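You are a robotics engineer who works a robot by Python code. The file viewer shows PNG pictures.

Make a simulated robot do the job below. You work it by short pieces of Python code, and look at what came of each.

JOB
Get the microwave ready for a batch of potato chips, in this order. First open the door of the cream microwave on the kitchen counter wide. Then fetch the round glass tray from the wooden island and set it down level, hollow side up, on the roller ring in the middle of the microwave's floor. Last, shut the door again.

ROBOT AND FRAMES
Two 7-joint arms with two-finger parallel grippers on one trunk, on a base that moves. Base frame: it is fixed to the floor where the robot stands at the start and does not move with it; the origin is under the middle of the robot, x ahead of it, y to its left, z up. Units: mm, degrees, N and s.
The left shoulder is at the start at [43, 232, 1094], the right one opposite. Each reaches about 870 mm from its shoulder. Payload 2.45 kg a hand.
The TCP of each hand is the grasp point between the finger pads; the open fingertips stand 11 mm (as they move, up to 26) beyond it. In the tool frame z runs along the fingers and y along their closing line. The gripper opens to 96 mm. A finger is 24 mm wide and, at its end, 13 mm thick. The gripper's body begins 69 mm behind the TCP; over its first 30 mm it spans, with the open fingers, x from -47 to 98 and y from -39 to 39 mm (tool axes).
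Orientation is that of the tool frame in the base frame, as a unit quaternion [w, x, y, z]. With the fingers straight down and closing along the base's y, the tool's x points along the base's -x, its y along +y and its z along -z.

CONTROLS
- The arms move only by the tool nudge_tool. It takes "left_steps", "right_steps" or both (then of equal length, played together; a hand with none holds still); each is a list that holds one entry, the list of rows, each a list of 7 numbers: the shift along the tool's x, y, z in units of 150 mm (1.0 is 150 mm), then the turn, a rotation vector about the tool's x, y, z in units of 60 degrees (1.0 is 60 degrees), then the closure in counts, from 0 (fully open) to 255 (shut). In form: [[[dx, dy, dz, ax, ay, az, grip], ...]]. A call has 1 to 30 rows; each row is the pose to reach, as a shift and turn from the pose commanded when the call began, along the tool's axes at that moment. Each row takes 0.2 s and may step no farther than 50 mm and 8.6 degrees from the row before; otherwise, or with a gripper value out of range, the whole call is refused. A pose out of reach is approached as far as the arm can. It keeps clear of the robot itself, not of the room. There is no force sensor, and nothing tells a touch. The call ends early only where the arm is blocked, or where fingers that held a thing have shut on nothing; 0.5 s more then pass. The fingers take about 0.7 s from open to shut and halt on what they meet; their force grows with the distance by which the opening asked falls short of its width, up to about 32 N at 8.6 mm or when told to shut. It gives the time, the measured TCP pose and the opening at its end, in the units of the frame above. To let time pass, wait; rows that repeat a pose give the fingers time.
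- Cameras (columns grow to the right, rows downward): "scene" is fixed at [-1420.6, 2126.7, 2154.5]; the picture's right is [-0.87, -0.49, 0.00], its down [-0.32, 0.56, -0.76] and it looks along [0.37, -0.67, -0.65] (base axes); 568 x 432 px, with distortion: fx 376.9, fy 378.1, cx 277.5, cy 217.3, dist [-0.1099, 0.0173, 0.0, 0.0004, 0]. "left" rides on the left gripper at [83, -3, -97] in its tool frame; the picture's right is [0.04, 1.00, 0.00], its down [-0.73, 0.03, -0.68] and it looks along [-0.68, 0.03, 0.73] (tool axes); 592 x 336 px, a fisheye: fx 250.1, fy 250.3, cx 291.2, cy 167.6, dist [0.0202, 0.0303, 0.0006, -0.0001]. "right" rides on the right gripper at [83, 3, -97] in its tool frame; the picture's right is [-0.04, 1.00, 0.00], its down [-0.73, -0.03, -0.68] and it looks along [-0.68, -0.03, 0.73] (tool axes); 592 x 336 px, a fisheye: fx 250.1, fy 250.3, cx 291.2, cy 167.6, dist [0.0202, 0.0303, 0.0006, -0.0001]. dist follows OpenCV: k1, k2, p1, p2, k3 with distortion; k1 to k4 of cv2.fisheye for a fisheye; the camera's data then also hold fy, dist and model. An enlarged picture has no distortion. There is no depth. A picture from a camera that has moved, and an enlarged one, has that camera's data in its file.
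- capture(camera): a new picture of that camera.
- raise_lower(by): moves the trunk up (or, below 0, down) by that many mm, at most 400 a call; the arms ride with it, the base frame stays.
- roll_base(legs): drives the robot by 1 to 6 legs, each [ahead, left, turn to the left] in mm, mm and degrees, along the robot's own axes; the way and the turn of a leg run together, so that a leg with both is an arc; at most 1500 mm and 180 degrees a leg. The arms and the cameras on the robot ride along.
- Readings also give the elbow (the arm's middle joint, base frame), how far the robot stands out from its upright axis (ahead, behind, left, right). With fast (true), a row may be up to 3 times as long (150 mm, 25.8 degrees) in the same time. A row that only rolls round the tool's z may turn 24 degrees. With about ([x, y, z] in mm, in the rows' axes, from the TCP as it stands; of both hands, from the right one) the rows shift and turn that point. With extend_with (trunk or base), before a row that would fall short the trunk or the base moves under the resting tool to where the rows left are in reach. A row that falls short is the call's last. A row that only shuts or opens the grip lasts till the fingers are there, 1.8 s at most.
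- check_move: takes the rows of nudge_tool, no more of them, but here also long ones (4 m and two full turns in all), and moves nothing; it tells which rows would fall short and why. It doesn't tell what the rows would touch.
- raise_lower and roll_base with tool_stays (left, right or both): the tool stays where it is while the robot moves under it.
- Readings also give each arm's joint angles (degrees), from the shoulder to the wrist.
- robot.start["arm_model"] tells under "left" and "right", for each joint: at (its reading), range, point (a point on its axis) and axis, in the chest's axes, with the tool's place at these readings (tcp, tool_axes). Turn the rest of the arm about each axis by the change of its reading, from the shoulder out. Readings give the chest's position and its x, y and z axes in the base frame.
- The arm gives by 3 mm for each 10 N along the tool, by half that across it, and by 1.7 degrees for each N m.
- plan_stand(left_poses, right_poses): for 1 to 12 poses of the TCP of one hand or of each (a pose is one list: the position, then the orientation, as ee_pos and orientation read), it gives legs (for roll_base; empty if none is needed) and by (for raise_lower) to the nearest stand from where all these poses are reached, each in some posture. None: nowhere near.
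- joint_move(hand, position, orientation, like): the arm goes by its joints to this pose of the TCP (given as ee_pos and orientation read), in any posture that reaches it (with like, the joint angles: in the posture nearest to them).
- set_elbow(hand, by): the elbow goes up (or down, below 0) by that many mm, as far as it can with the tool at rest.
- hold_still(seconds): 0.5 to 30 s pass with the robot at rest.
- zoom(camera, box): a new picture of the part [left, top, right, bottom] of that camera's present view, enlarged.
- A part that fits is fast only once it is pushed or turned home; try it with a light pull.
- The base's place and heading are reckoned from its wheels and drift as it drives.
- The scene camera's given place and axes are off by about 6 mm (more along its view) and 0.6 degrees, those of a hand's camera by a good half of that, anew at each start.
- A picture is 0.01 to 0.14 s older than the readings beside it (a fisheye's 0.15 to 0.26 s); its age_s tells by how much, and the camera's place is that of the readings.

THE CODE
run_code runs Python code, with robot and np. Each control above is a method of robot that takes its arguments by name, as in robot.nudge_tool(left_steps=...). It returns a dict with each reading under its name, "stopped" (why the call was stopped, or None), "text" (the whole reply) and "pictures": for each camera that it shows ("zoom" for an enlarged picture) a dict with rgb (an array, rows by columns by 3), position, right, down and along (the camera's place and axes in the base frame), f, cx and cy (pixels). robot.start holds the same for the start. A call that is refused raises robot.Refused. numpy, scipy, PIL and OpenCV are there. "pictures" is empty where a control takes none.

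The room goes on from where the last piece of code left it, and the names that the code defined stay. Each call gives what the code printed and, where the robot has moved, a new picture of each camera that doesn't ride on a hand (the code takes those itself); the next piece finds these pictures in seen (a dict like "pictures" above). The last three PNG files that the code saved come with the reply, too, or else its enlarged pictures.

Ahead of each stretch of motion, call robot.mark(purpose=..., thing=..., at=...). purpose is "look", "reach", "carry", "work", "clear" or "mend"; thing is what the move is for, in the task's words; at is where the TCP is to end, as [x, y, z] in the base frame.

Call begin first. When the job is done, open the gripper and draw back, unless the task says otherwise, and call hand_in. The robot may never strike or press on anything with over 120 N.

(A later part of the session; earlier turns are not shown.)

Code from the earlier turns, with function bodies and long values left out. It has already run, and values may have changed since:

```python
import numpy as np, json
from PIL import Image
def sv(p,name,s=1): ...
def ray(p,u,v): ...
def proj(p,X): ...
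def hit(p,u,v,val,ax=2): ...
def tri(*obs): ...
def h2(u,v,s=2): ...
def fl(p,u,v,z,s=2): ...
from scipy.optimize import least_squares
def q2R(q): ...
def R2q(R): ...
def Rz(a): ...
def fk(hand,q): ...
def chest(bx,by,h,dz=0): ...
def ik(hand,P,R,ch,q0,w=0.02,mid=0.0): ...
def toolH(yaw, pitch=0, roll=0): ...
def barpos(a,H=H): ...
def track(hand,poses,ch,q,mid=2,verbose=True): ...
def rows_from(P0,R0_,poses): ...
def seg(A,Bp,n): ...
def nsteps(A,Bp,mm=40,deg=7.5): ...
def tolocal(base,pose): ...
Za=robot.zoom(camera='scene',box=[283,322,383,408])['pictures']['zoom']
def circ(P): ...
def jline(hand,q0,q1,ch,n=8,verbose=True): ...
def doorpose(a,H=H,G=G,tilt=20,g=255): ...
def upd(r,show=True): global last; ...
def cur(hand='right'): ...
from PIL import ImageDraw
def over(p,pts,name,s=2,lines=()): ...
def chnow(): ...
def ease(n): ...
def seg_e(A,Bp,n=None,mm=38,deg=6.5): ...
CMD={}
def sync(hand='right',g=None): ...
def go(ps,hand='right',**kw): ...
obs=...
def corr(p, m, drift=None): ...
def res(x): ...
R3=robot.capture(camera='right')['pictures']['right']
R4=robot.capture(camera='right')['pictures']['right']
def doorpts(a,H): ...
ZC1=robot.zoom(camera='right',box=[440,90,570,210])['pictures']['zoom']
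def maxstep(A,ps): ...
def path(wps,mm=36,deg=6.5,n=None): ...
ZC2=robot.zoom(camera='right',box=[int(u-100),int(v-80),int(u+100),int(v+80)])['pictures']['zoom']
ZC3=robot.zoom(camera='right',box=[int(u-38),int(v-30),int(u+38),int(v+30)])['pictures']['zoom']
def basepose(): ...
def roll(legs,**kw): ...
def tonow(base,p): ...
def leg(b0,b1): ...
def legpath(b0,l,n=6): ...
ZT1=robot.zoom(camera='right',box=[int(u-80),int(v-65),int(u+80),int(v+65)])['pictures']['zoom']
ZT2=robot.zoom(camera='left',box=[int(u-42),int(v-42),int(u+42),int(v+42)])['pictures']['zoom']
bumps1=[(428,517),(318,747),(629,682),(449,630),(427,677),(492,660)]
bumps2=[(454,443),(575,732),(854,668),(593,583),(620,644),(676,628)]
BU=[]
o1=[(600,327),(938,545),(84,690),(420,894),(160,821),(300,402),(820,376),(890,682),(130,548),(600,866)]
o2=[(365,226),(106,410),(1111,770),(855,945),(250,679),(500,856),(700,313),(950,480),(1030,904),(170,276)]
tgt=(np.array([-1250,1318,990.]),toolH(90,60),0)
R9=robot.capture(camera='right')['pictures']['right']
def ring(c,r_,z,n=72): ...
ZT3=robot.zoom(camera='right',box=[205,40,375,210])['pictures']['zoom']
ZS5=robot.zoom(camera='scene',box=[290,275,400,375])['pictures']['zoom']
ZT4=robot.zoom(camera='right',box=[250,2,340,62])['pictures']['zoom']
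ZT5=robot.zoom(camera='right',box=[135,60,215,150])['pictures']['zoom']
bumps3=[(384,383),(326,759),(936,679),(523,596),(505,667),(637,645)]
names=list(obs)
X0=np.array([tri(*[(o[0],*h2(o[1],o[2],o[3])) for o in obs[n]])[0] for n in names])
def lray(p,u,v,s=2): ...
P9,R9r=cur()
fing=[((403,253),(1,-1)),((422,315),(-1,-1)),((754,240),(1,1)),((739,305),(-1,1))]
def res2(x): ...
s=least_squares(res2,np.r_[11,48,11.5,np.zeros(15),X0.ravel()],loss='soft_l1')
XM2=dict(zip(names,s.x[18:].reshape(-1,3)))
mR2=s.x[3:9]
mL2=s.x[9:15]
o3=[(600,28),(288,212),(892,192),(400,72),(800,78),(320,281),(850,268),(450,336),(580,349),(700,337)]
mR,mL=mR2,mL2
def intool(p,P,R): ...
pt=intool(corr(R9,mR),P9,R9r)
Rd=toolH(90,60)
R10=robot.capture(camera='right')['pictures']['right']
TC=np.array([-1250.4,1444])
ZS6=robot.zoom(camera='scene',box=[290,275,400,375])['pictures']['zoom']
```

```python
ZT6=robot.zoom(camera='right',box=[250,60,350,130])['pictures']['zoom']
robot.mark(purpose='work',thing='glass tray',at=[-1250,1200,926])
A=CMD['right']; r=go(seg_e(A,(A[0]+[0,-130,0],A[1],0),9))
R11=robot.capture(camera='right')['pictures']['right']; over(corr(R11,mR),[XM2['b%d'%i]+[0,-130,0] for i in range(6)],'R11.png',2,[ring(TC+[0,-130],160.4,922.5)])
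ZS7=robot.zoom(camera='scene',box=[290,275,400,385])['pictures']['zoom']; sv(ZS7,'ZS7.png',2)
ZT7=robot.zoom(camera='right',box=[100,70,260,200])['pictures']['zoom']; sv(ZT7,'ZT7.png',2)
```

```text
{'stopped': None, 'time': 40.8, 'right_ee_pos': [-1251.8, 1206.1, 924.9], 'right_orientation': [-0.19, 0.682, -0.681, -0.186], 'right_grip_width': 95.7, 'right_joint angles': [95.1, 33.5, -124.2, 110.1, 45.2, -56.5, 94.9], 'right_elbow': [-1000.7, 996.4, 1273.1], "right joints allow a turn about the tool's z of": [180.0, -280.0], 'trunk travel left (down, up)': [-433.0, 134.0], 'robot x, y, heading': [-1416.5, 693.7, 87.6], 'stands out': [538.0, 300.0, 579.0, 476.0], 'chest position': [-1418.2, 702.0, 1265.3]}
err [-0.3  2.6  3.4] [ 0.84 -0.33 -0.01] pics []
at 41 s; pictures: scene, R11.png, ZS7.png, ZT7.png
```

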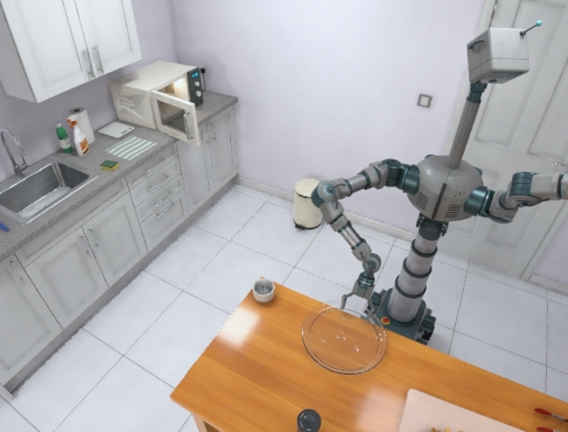

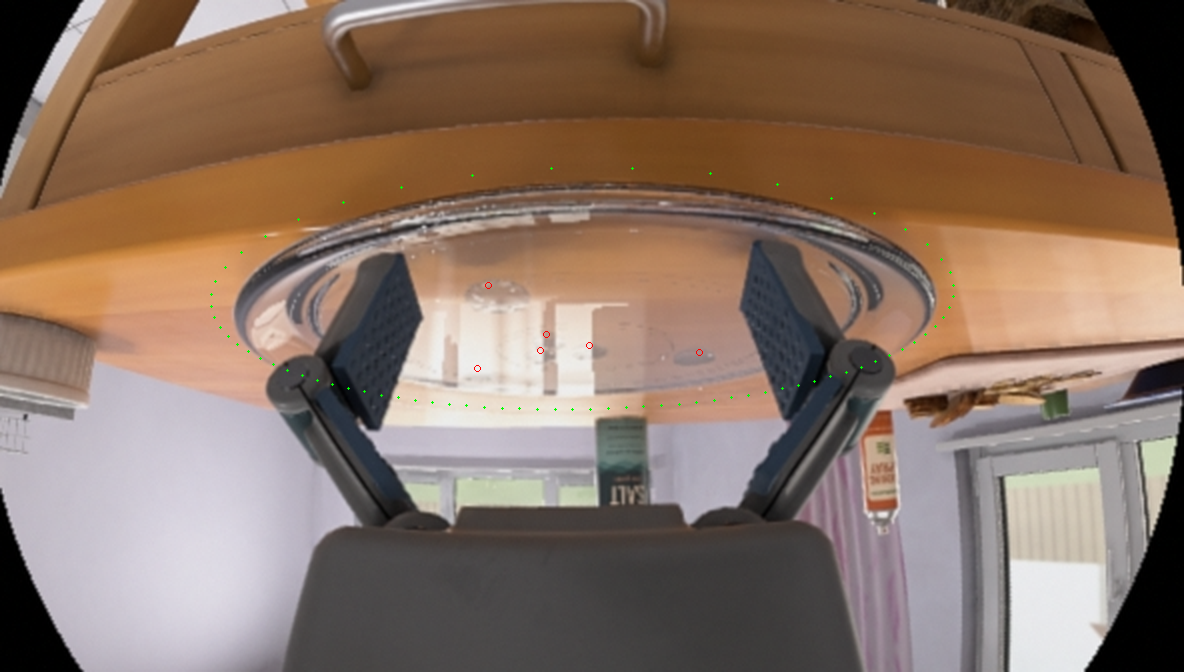

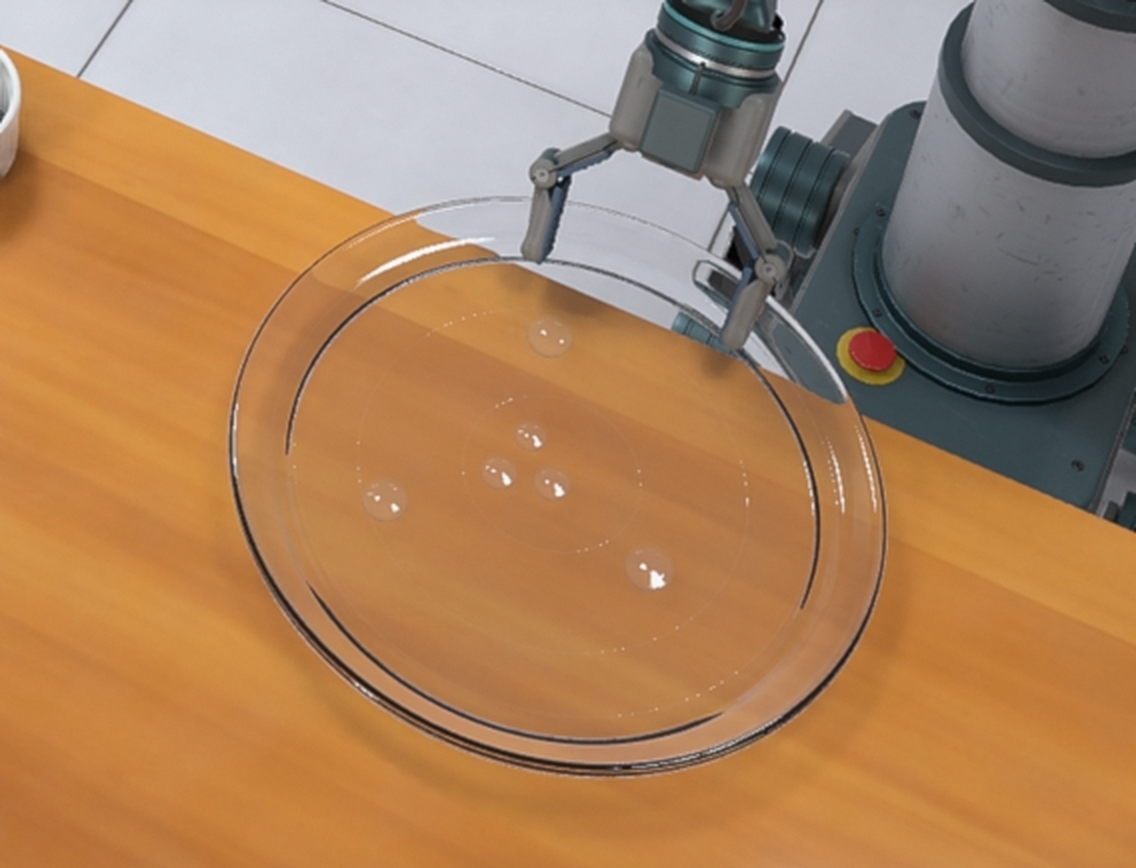

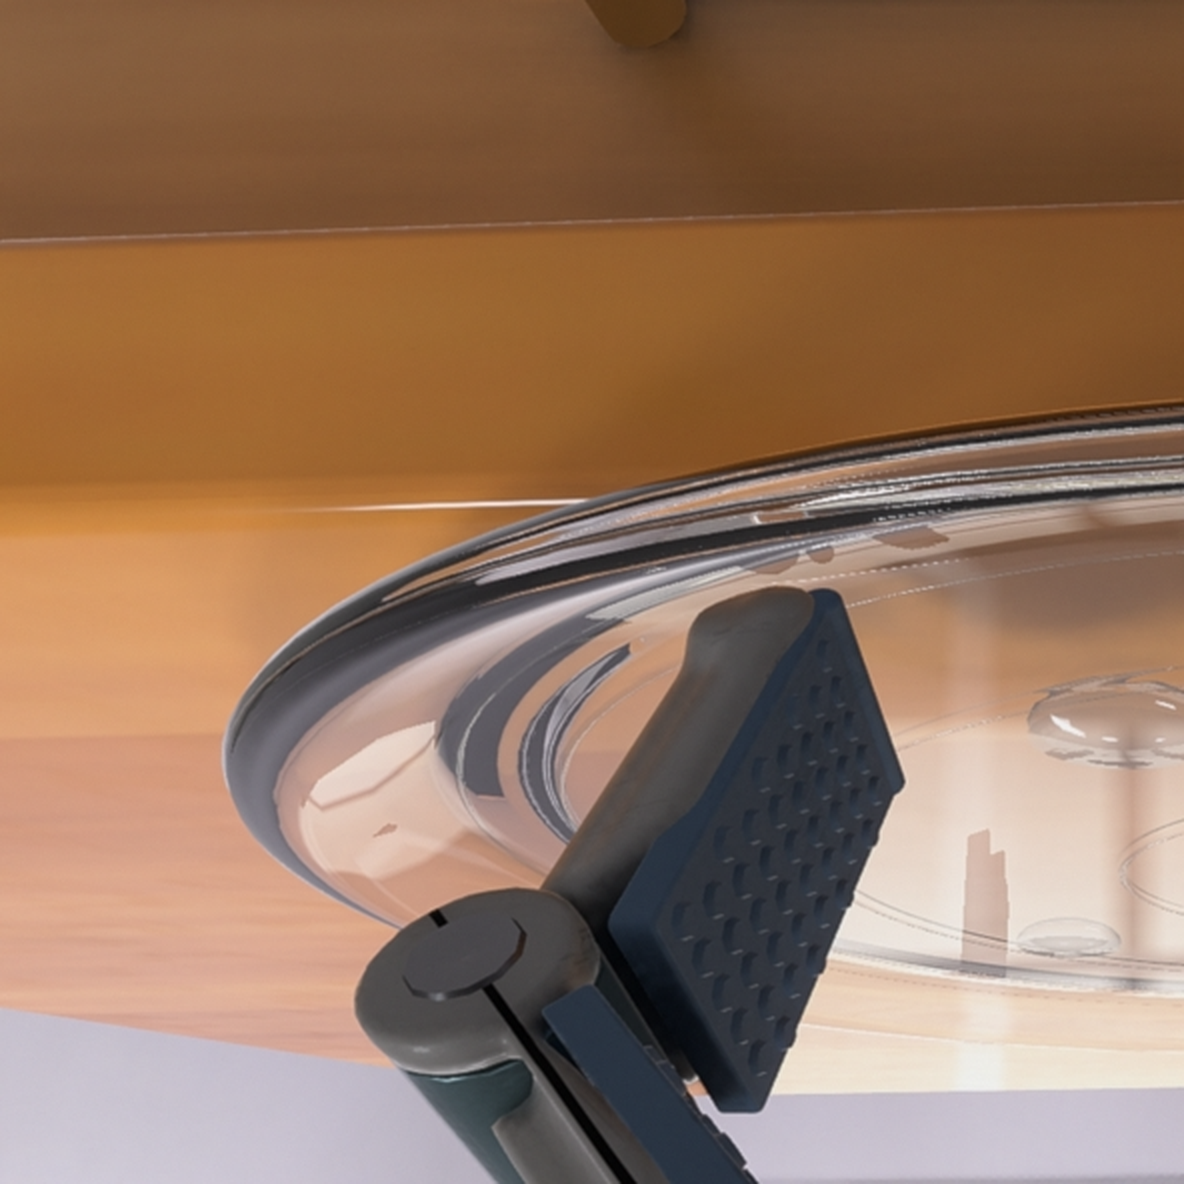

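```python
b0=np.array([hit(Za,*h2(u,v,2.5),911) for u,v in [(682,250),(405,545),(845,655),(650,425),(596,490),(685,508)]])
b1=np.array([hit(ZS7,*h2(u,v),911) for u,v in [(549,337),(385,500),(649,570),(530,435),(498,472),(551,484)]])
print((b1-b0).round(1)); TC2=TC+(b1-b0).mean(0)[:2]; print(TC2)
c7=corr(ZT7,mR); c11=corr(R11,mR)
for z in (896,898,900,902): print(z,'edge top',hit(c7,*h2(450,504),z).round(1),hit(corr(ZT1,mR),*h2(360,74),z).round(1), 'stripe',hit(c7,*h2(100,738),z).round(1),hit(corr(ZT1,mR),*h2(100,290),z).round(1),hit(corr(R10,mR),*h2(600,48),z).round(1))
# silhouette rays in the (r,z) plane of the tray
import matplotlib
matplotlib.use('Agg')
```

```text
[[   0.1 -118.2   -0. ]
 [   2.  -120.4    0. ]
 [   1.6 -116.     0. ]
 [   1.6 -118.6    0. ]
 [   1.8 -118.5    0. ]
 [   1.8 -117.4    0. ]]
[-1248.921  1325.797]
896 edge top [-1155.4  1213.8   896. ] [-1189.2  1216.    896. ] stripe [-1052.8  1281.4   896. ] [-1112.2  1276.    896. ] [-1258.5  1273.3   896. ]
898 edge top [-1158.   1210.3   898. ] [-1189.   1214.8   898. ] stripe [-1058.1  1276.2   898. ] [-1112.3  1274.4   898. ] [-1258.5  1271.5   898. ]
900 edge top [-1160.7  1206.9   900. ] [-1188.7  1213.5   900. ] stripe [-1063.5  1270.9   900. ] [-1112.5  1272.9   900. ] [-1258.4  1269.8   900. ]
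902 edge top [-1163.4  1203.4   902. ] [-1188.5  1212.2   902. ] stripe [-1068.9  1265.7   902. ] [-1112.6  1271.3   902. ] [-1258.3  1268.1   902. ]
Traceback (most recent call last):
  File "code33", line 7, in <module>
    import matplotlib
ModuleNotFoundError: No module named 'matplotlib'
at 41 s; pictures: none, as the robot has not moved
```

```python
im=Image.new('RGB',(1100,800),'white'); d=ImageDraw.Draw(im)
def px(r_,z): return ((r_-115)*20,(935-z)*20)
for r_ in range(115,171,5): d.line([px(r_,895),px(r_,935)],fill=(220,220,220)); d.text(px(r_,897),str(r_),fill='black')
for z in range(895,936,5): d.line([px(115,z),px(170,z)],fill=(220,220,220)); d.text(px(115.2,z),str(z),fill='black')
def plotray(p,uv,c,col,s=2):
    pts=[hit(p,*h2(*uv,s),z) for z in np.linspace(895,935,41)]
    d.line([px(np.linalg.norm(x[:2]-c),x[2]) for x in pts],fill=col)
for uv in [(1150,402),(900,428),(700,469),(500,530),(350,603),(265,667),(221,760),(260,845),(370,921)]: plotray(c7,uv,TC2,'red')
for uv in [(600,183),(937,305),(800,209),(880,242),(560,413)]: plotray(c11,uv,TC2,'orange')
for uv in o3: plotray(corr(R9,mR),uv,TC,'blue')
for uv in [(610,166),(228,312),(951,290)]: plotray(corr(R10,mR),uv,TC,'purple')
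for uv in o1: plotray(corr(ZT1,mR),uv,TC,'green')
im.save('prof.png'); sv(ZT6,'ZT6.png',2)
```

```text
at 41 s; pictures: prof.png, ZT6.png
```

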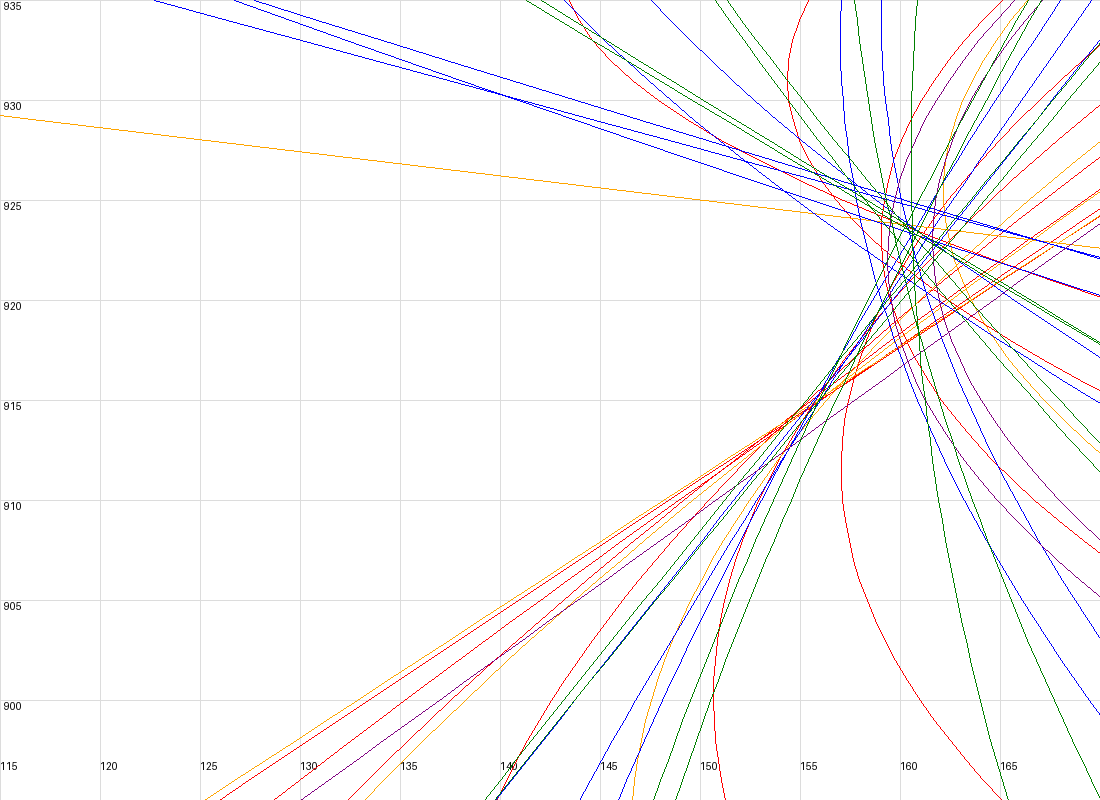

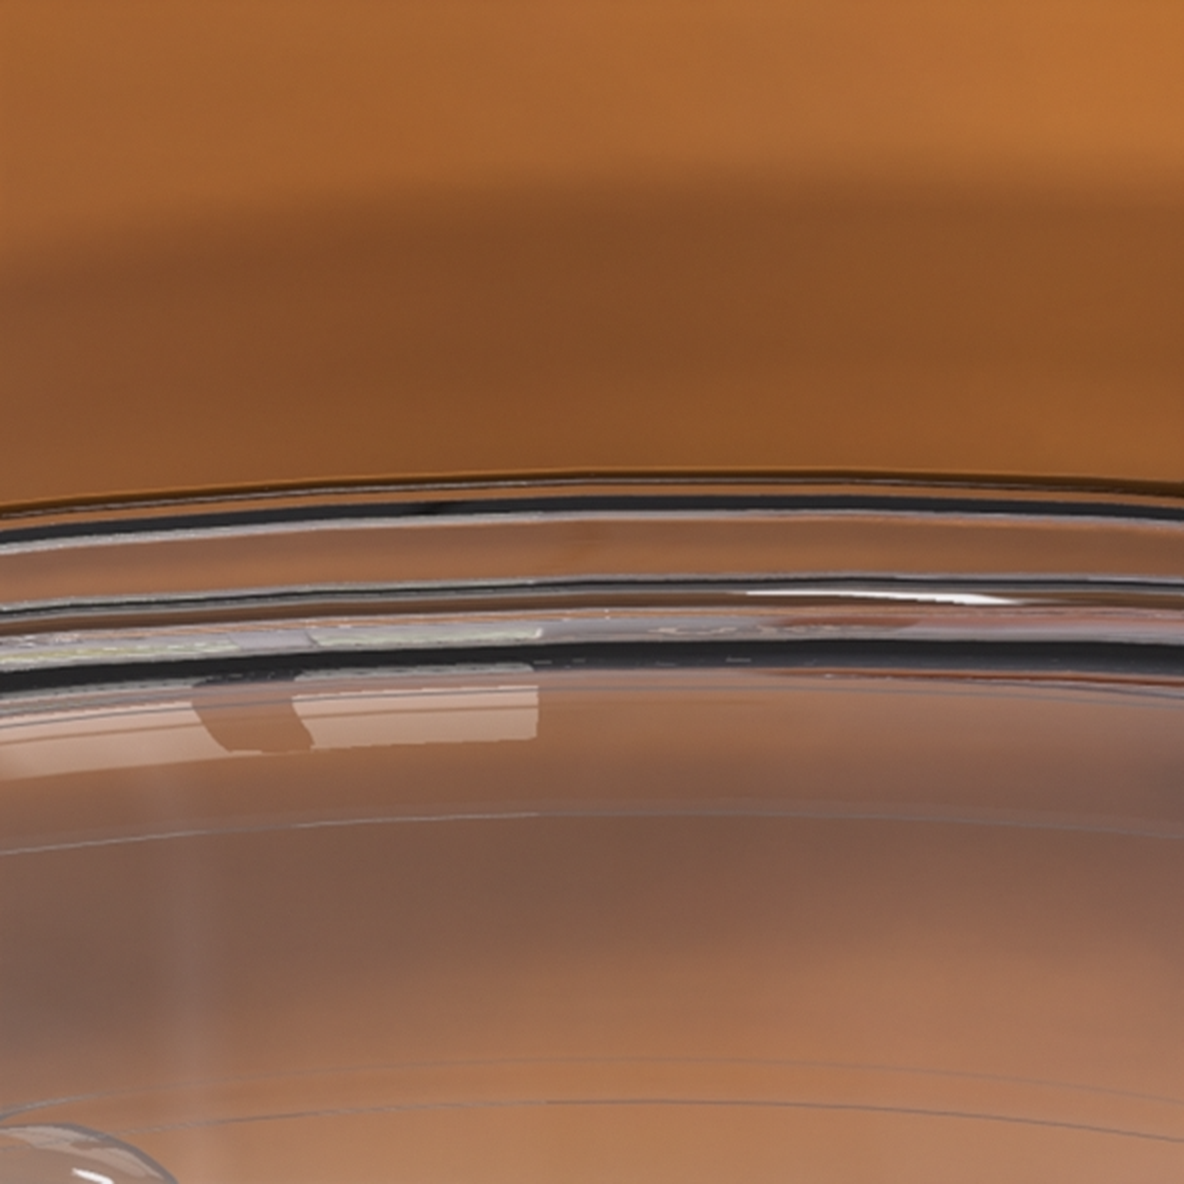

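```python
A=CMD['right']; A2=(A[0]+[0,-17,0],A[1],0)
Rg=toolH(90,12,-90)
wps=[A2,(np.array([-1251,1180,965.]),toolH(90,56,-5),20),(np.array([-1250,1125,968.]),toolH(90,32,-52),90),(np.array([-1250,1100,927.]),Rg,115)]
ps=seg(A,A2,2); ps2=path(wps)
# fingertip clearance to the rim
TCp=TC2+[0,-17]; rim=np.r_[ring(TCp,160,922,360),ring(TCp,150,915,360)]
for P,R,g in ps2:
    w=48*(1-g/255)+6; tips=[P+R@[a,b*w,c] for a in(-12,12) for b in(-1,1) for c in (11+g/255*22,-20)]
    print(P.round(),round(min(np.linalg.norm(rim-t,axis=1).min() for t in tips)),end='; ')
print(robot.check_move(right_steps=rows_from(*A[:2],ps+ps2))['text'])
robot.mark(purpose='work',thing='glass tray',at=[-1251,1188,925])
r=go(ps)
robot.mark(purpose='reach',thing='glass tray',at=[-1249,1164,912])
r=go(ps2)
R12=robot.capture(camera='right')['pictures']['right']; over(corr(R12,mR),[XM2['b%d'%i]+np.r_[TCp-TC,0] for i in range(6)],'R12.png',2,[ring(TCp,160.4,922.5),ring(TCp,133,900)])
ZS8=robot.zoom(camera='scene',box=[290,275,400,385])['pictures']['zoom']; sv(ZS8,'ZS8.png',2)
u,v=proj(R12,[-1249,1160,912])[0]
ZT8=robot.zoom(camera='right',box=[int(u-60),int(v-70),int(u+60),int(v+50)])['pictures']['zoom']; over(corr(ZT8,mR),[],'ZT8.png',2,[ring(TCp,160.4,922.5,180),ring(TCp,133,900,180)])
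```

```text
[-1251.  1184.   946.] 16; [-1251.  1180.   965.] 28; [-1251.  1175.   966.] 24; [-1251.  1169.   966.] 19; [-1250.  1161.   967.] 16; [-1250.  1153.   967.] 15; [-1250.  1145.   968.] 18; [-1250.  1136.   968.] 22; [-1250.  1129.   968.] 26; [-1250.  1123.   968.] 29; [-1250.  1118.   965.] 30; [-1250.  1113.   960.] 31; [-1250.  1109.   953.] 33; [-1250.  1106.   945.] 36; [-1250.  1103.   938.] 40; [-1250.  1101.   932.] 41; [-1250.  1100.   927.] 39; every row is in reach
{'stopped': None, 'time': 41.5, 'right_ee_pos': [-1253.9, 1187.6, 926.2], 'right_orientation': [0.19, -0.681, 0.682, 0.185], 'right_grip_width': 96.2, 'right_joint angles': [95.1, 34.3, -124.9, 113.6, 43.2, -58.1, 97.6], 'right_elbow': [-997.3, 992.9, 1273.2], "right joints allow a turn about the tool's z of": [180.0, -290.0], 'trunk travel left (down, up)': [-433.0, 134.0], 'robot x, y, heading': [-1416.6, 693.7, 87.6], 'stands out': [520.0, 300.0, 580.0, 481.0], 'chest position': [-1418.1, 700.8, 1266.5]}
err [-2.4  1.1  4.7] [ 0.77 -0.37 -0.18] pics []
{'stopped': None, 'time': 45.4, 'right_ee_pos': [-1250.6, 1096.7, 928.1], 'right_orientation': [-0.631, 0.776, -0.004, -0.003], 'right_grip_width': 52.3, 'right_joint angles': [61.1, 40.3, -123.0, 125.7, -37.9, -95.6, 24.9], 'right_elbow': [-971.2, 930.4, 1115.4], "right joints allow a turn about the tool's z of": [290.0, -210.0], 'trunk travel left (down, up)': [-433.0, 134.0], 'robot x, y, heading': [-1416.5, 693.7, 87.6], 'stands out': [443.0, 300.0, 578.0, 512.0], 'chest position': [-1417.5, 700.8, 1265.6]}
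err [-0.6 -3.3  1.1] [ 0.23  0.56 -0.14] pics []
at 45 s; pictures: scene, R12.png, ZS8.png, ZT8.png
```

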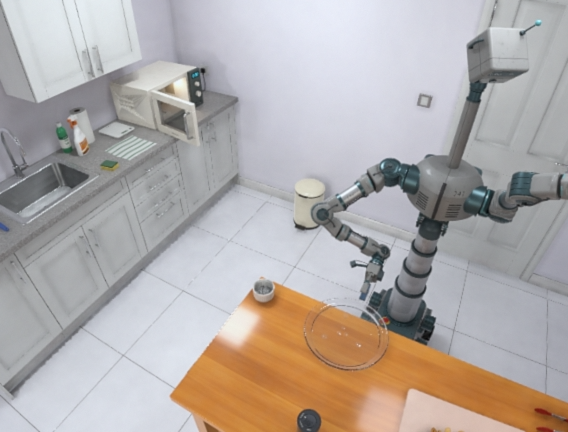

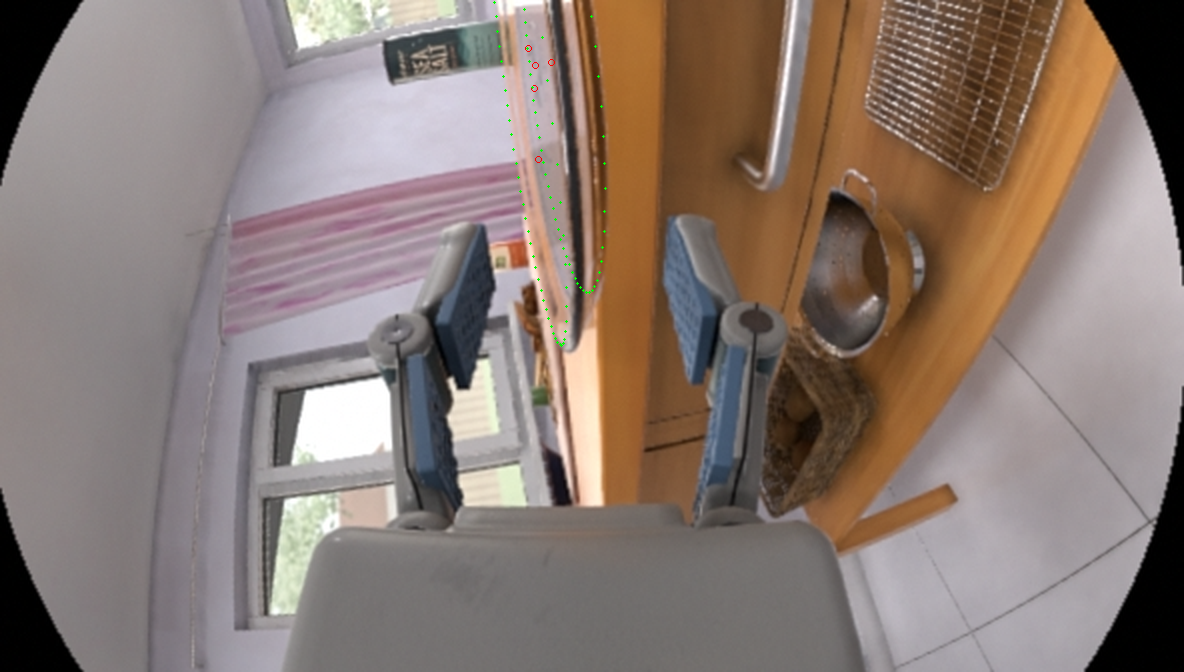

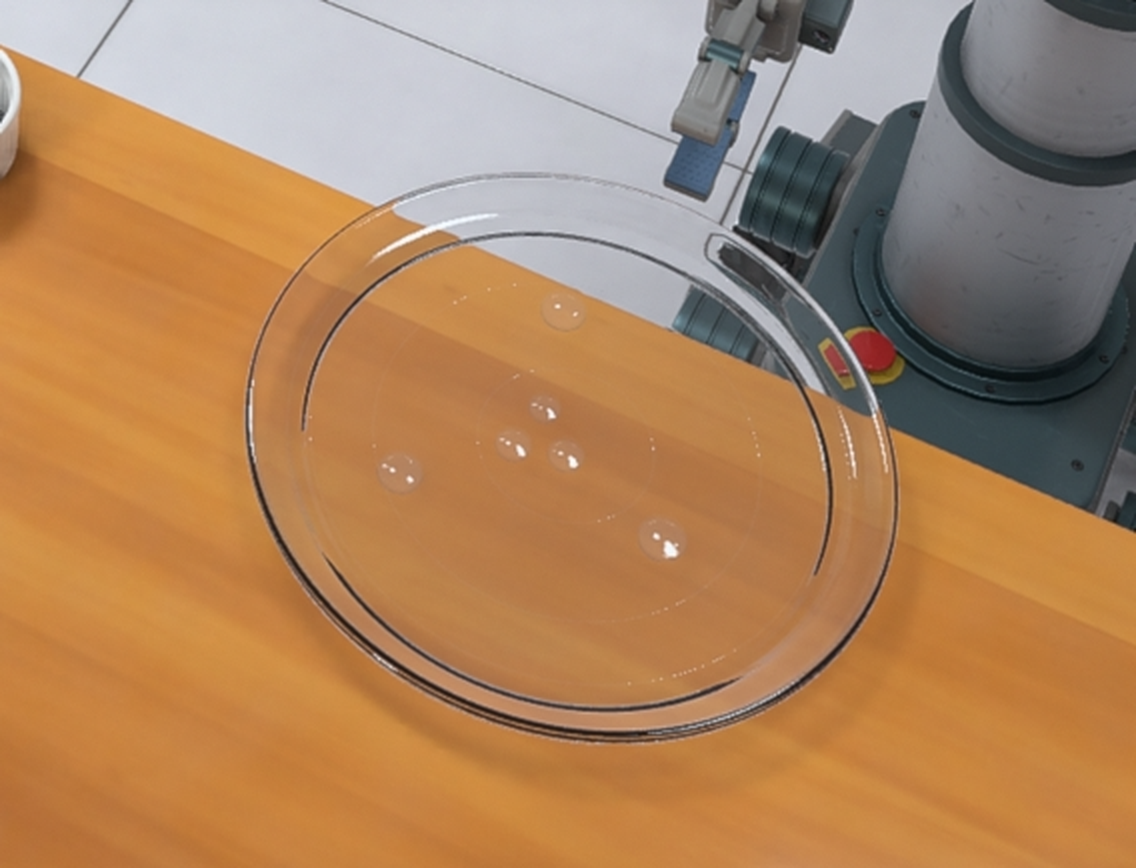

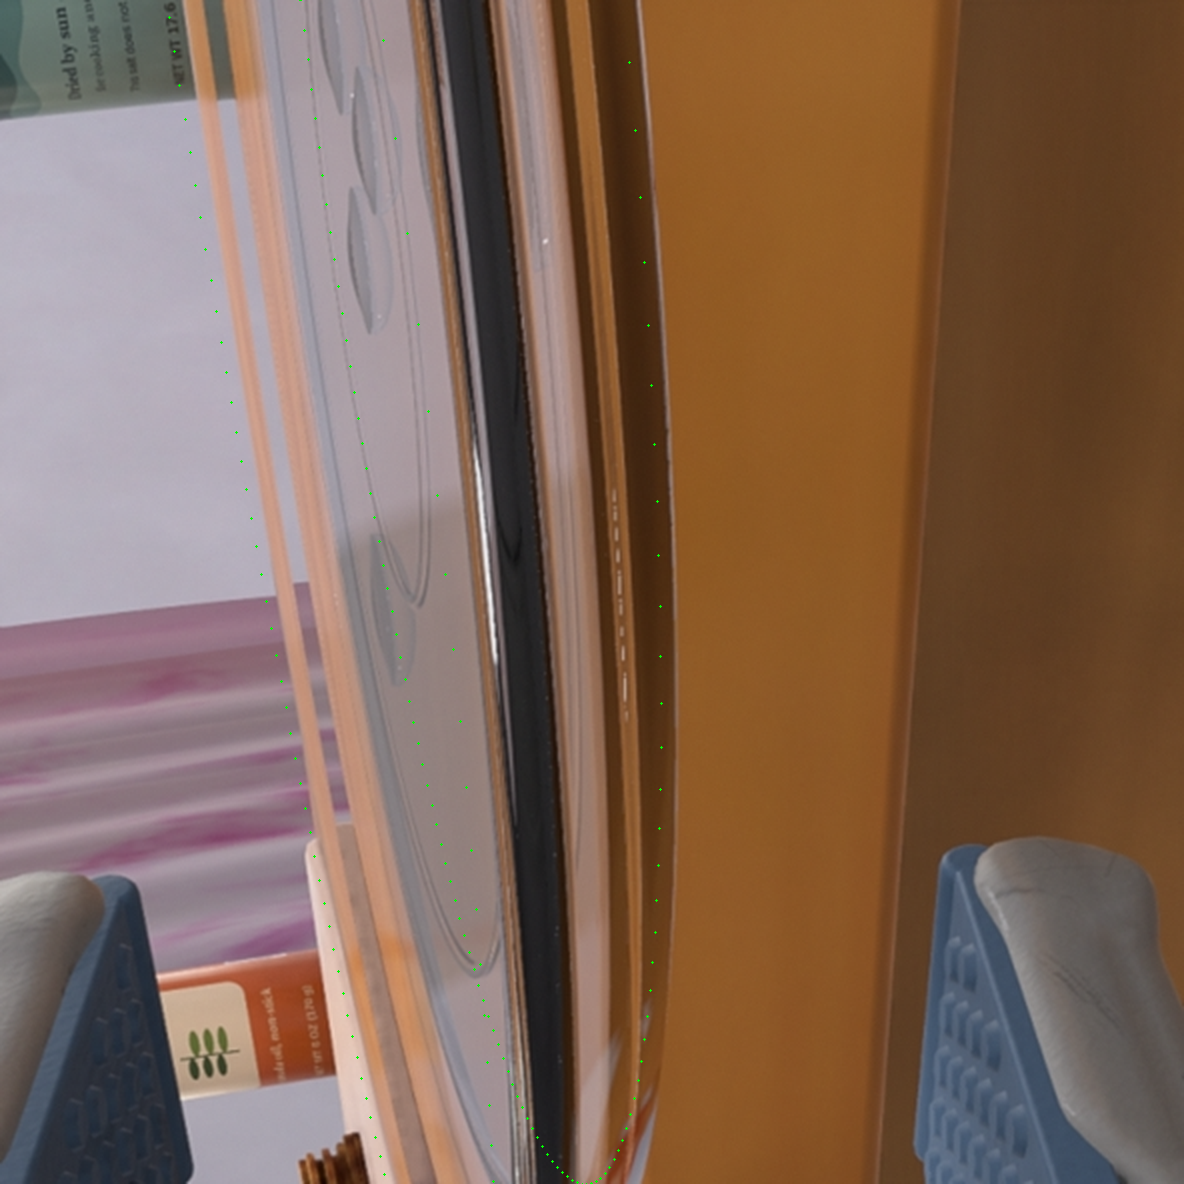

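```python
b2=np.array([hit(ZS8,*h2(u,v),911) for u,v in [(563,311),(400,472),(662,540),(544,408),(512,445),(565,456)]])
print((b2-b0).round(1)); TC3=TC+(b2-b0).mean(0)[:2]; print(TC3)
o8=[(545,172),(246,420),(900,510),(610,743),(330,617),(820,667),(790,272),(320,246)]
print(circ([hit(ZS8,*h2(*uv),922) for uv in o8]))
P,R=cur(); tip=P+R@[0,26.2,22.5]; print(tip,[hit(ZS8,*h2(*uv),tip[2]).round(1) for uv in [(665,182),(708,195)]])
c8=corr(ZT8,mR)
def at_r(p,uv,c,r_,s=2):
    d=ray(p,*h2(*uv,s)); o=p['position']; ts=np.linspace(0,400,4001); X=o+np.outer(ts,d); rr=np.linalg.norm(X[:,:2]-c,axis=1); i=np.argmax(rr<r_); return X[i].round(1)
print('rim top',[at_r(c8,uv,TC3,158) for uv in [(465,420),(492,700),(508,900)]],'foot',[at_r(c8,uv,TC3,133) for uv in [(670,420),(678,700),(672,920)]])
```

```text
[[  -0.4 -136.6   -0. ]
 [   1.8 -138.1    0. ]
 [   1.7 -134.1    0. ]
 [   1.2 -136.5    0. ]
 [   1.5 -136.     0. ]
 [   1.5 -135.3    0. ]]
[-1249.173  1307.902]
(array([-1258. ,  1308.1]), np.float64(159.1), np.float64(1.3))
[-1250.853  1113.384   897.863] [array([-1244. ,  1120.5,   897.9]), array([-1267.3,  1117.4,   897.9])]
rim top [array([-1222.4,  1152.2,   919.7]), array([-1242.8,  1150.1,   919.7]), array([-1260.6,  1150.4,   919.6])] foot [array([-1233. ,  1175.9,   898.8]), array([-1257.7,  1175.2,   898.6]), array([-1283.4,  1179.4,   898.6])]
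at 45 s; pictures: none, as the robot has not moved
```

```python
robot.mark(purpose='reach',thing='glass tray',at=[-1251,1160,911])
r=go(seg_e(CMD['right'],(np.array([-1250.5,1163.5,910]),Rg,115),4))
R13=robot.capture(camera='right')['pictures']['right']; TC3=np.array([-1251,1305.]); over(corr(R13,mR),[],'R13.png',2,[ring(TC3,160.4,921),ring(TC3,133,899)])
ZS9=robot.zoom(camera='scene',box=[335,275,395,325])['pictures']['zoom']; sv(ZS9,'ZS9.png',2)
L5=robot.capture(camera='left')['pictures']['left']; u,v=proj(L5,[-1251,1170,911])[0]; print(u,v)
ZL5=robot.zoom(camera='left',box=[int(u-18),int(v-18),int(u+18),int(v+18)])['pictures']['zoom']; sv(ZL5,'ZL5.png',1.5)
```

```text
{'stopped': None, 'time': 47.3, 'right_ee_pos': [-1250.0, 1161.2, 911.2], 'right_orientation': [-0.631, 0.776, -0.003, -0.001], 'right_grip_width': 52.3, 'right_joint angles': [63.6, 38.4, -120.0, 115.6, -33.1, -86.5, 28.2], 'right_elbow': [-977.9, 942.9, 1122.4], "right joints allow a turn about the tool's z of": [290.0, -220.0], 'trunk travel left (down, up)': [-433.0, 134.0], 'robot x, y, heading': [-1416.5, 693.7, 87.6], 'stands out': [505.0, 300.0, 578.0, 501.0], 'chest position': [-1416.5, 701.2, 1264.2]}
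err [ 0.5 -2.3  1.2] [ 0.23  0.31 -0.2 ] pics []
85.60946997457637 72.29555122056546
at 47 s; pictures: scene, R13.png, ZS9.png, ZL5.png
```

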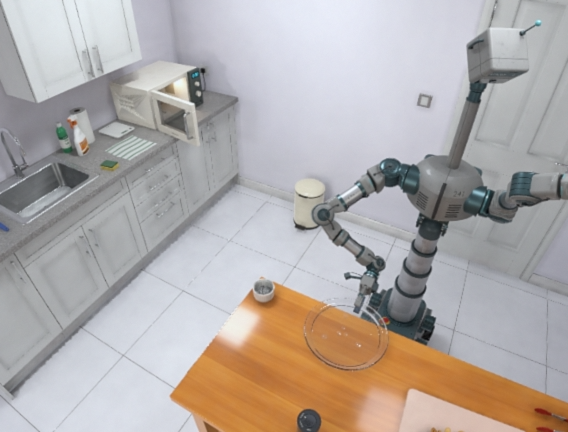

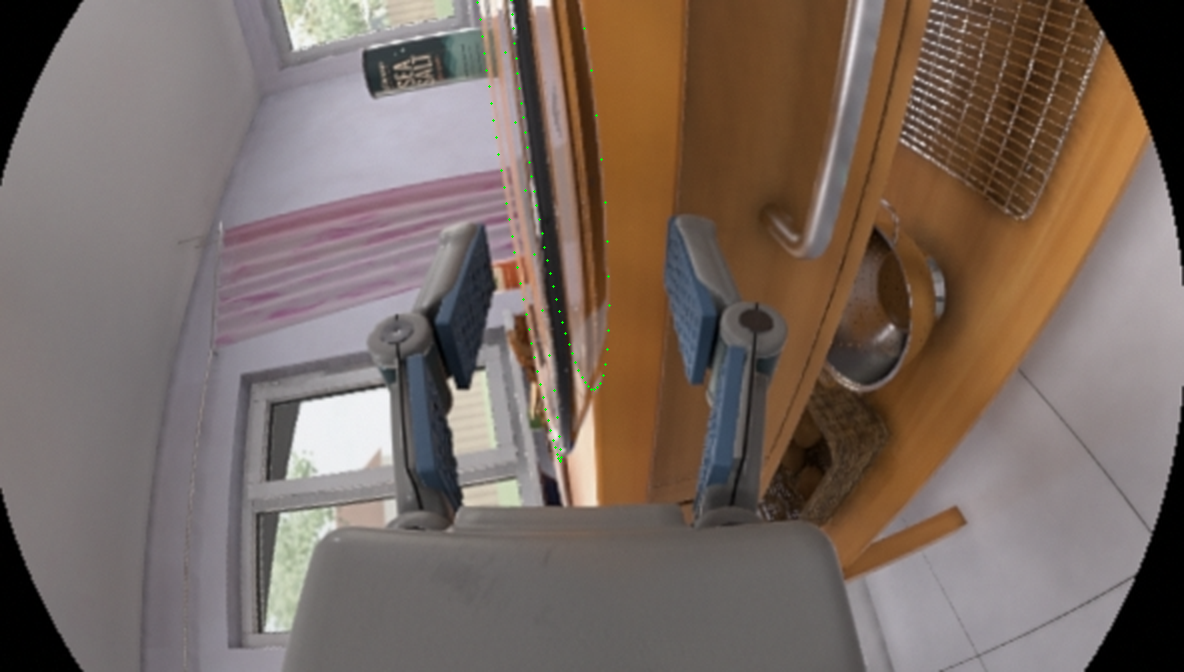

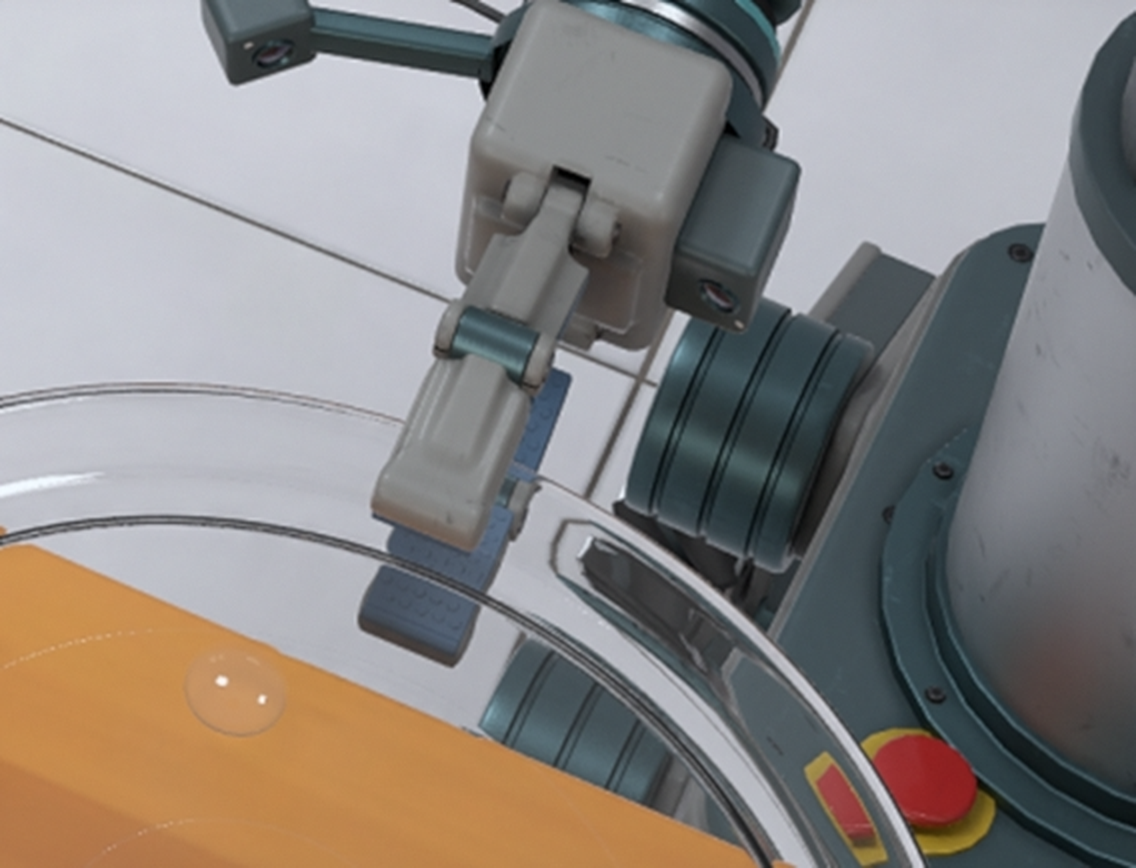

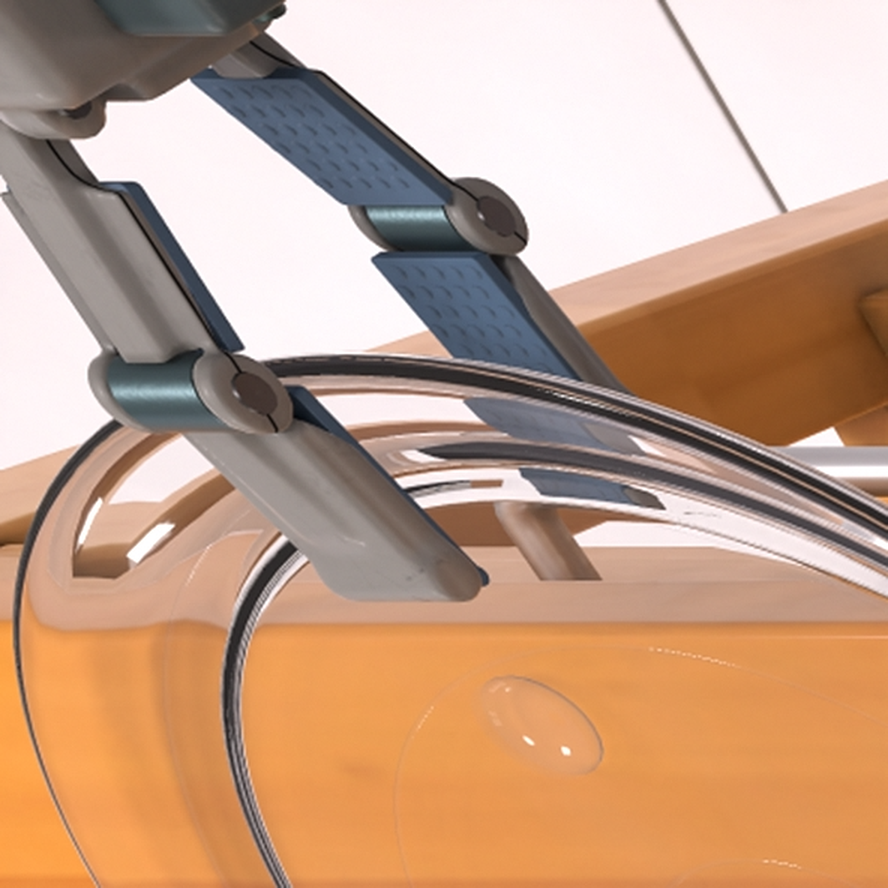

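```python
c5=corr(ZL5,mL); P,R=cur()
def T(x): return (R.T@(x-P)).round(1)
print('rim',hit(c5,*h2(330,352,1.5),920).round(1),'lower pad base',[T(hit(c5,*h2(*uv,1.5),890)) for uv in[(373,257),(490,252)]],'upper tip',T(hit(c5,*h2(487,580,1.5),932)),'edge',hit(c5,*h2(600,622,1.5),897).round(1))
print('rim in tool',T(hit(c5,*h2(330,352,1.5),920)))
print('knuckle',T(hit(c5,*h2(498,216,1.5),P[0]-15,0)),T(hit(c5,*h2(255,392,1.5),P[0]-15,0)))
print('knuckle outline',[T(hit(c5,*h2(*uv,1.5),P[0]-14,0)) for uv in [(200,355),(235,352),(292,410),(275,432),(225,410)]])
print('finger back',[T(hit(c5,*h2(*uv,1.5),P[0]+9,0)) for uv in [(185,437),(250,505),(310,568),(335,597)]])
```

```text
rim [-1249.2  1148.3   920. ] lower pad base [array([  7.3,  25.7, -19.7]), array([-19.5,  26. , -20.5])] upper tip [-10.2 -26.6  25.8] edge [-1243.4  1212.9   897. ]
rim in tool [  0.8  -6.  -14.4]
knuckle [-14.7  39.1 -22.3] [-15.2 -40.7 -23.2]
knuckle outline [array([-14.2, -43.3, -31.9]), array([-14.2, -36.6, -29.3]), array([-14.2, -36.3, -17.2]), array([-14.2, -43.2, -16.1]), array([-14.2, -48.2, -23.3])]
finger back [array([  8.8, -40.7, -13.9]), array([  8.8, -41.2,   0.4]), array([  8.7, -41.7,  14.2]), array([  8.7, -42.5,  20.5])]
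at 47 s; pictures: none, as the robot has not moved
```

```python
A=CMD['right']
r=go([(A[0],A[1],255)])
Pg,Rgm=cur()
R14=robot.capture(camera='right')['pictures']['right']; over(corr(R14,mR),[],'R14.png',2,[ring(TC3,160.4,921),ring(TC3,133,899)])
ZL6=robot.zoom(camera='left',box=[int(u-18),int(v-18),int(u+18),int(v+18)])['pictures']['zoom']; sv(ZL6,'ZL6.png',1.5)
ZS10=robot.zoom(camera='scene',box=[290,275,400,385])['pictures']['zoom']; sv(ZS10,'ZS10.png',2)
```

```text
{'stopped': None, 'time': 48.1, 'right_ee_pos': [-1249.4, 1160.9, 911.4], 'right_orientation': [-0.624, 0.781, 0.0, 0.002], 'right_grip_width': 15.0, 'right_joint angles': [64.0, 38.6, -119.9, 116.1, -31.9, -85.9, 27.4], 'right_elbow': [-977.1, 944.3, 1128.6], "right joints allow a turn about the tool's z of": [290.0, -220.0], 'trunk travel left (down, up)': [-433.0, 134.0], 'robot x, y, heading': [-1416.5, 693.7, 87.6], 'stands out': [504.0, 300.0, 579.0, 501.0], 'chest position': [-1416.7, 701.6, 1264.2]}
err [ 1.1 -2.6  1.4] [-0.75 -0.18 -0.14] pics []
at 48 s; pictures: scene, R14.png, ZL6.png, ZS10.png
```

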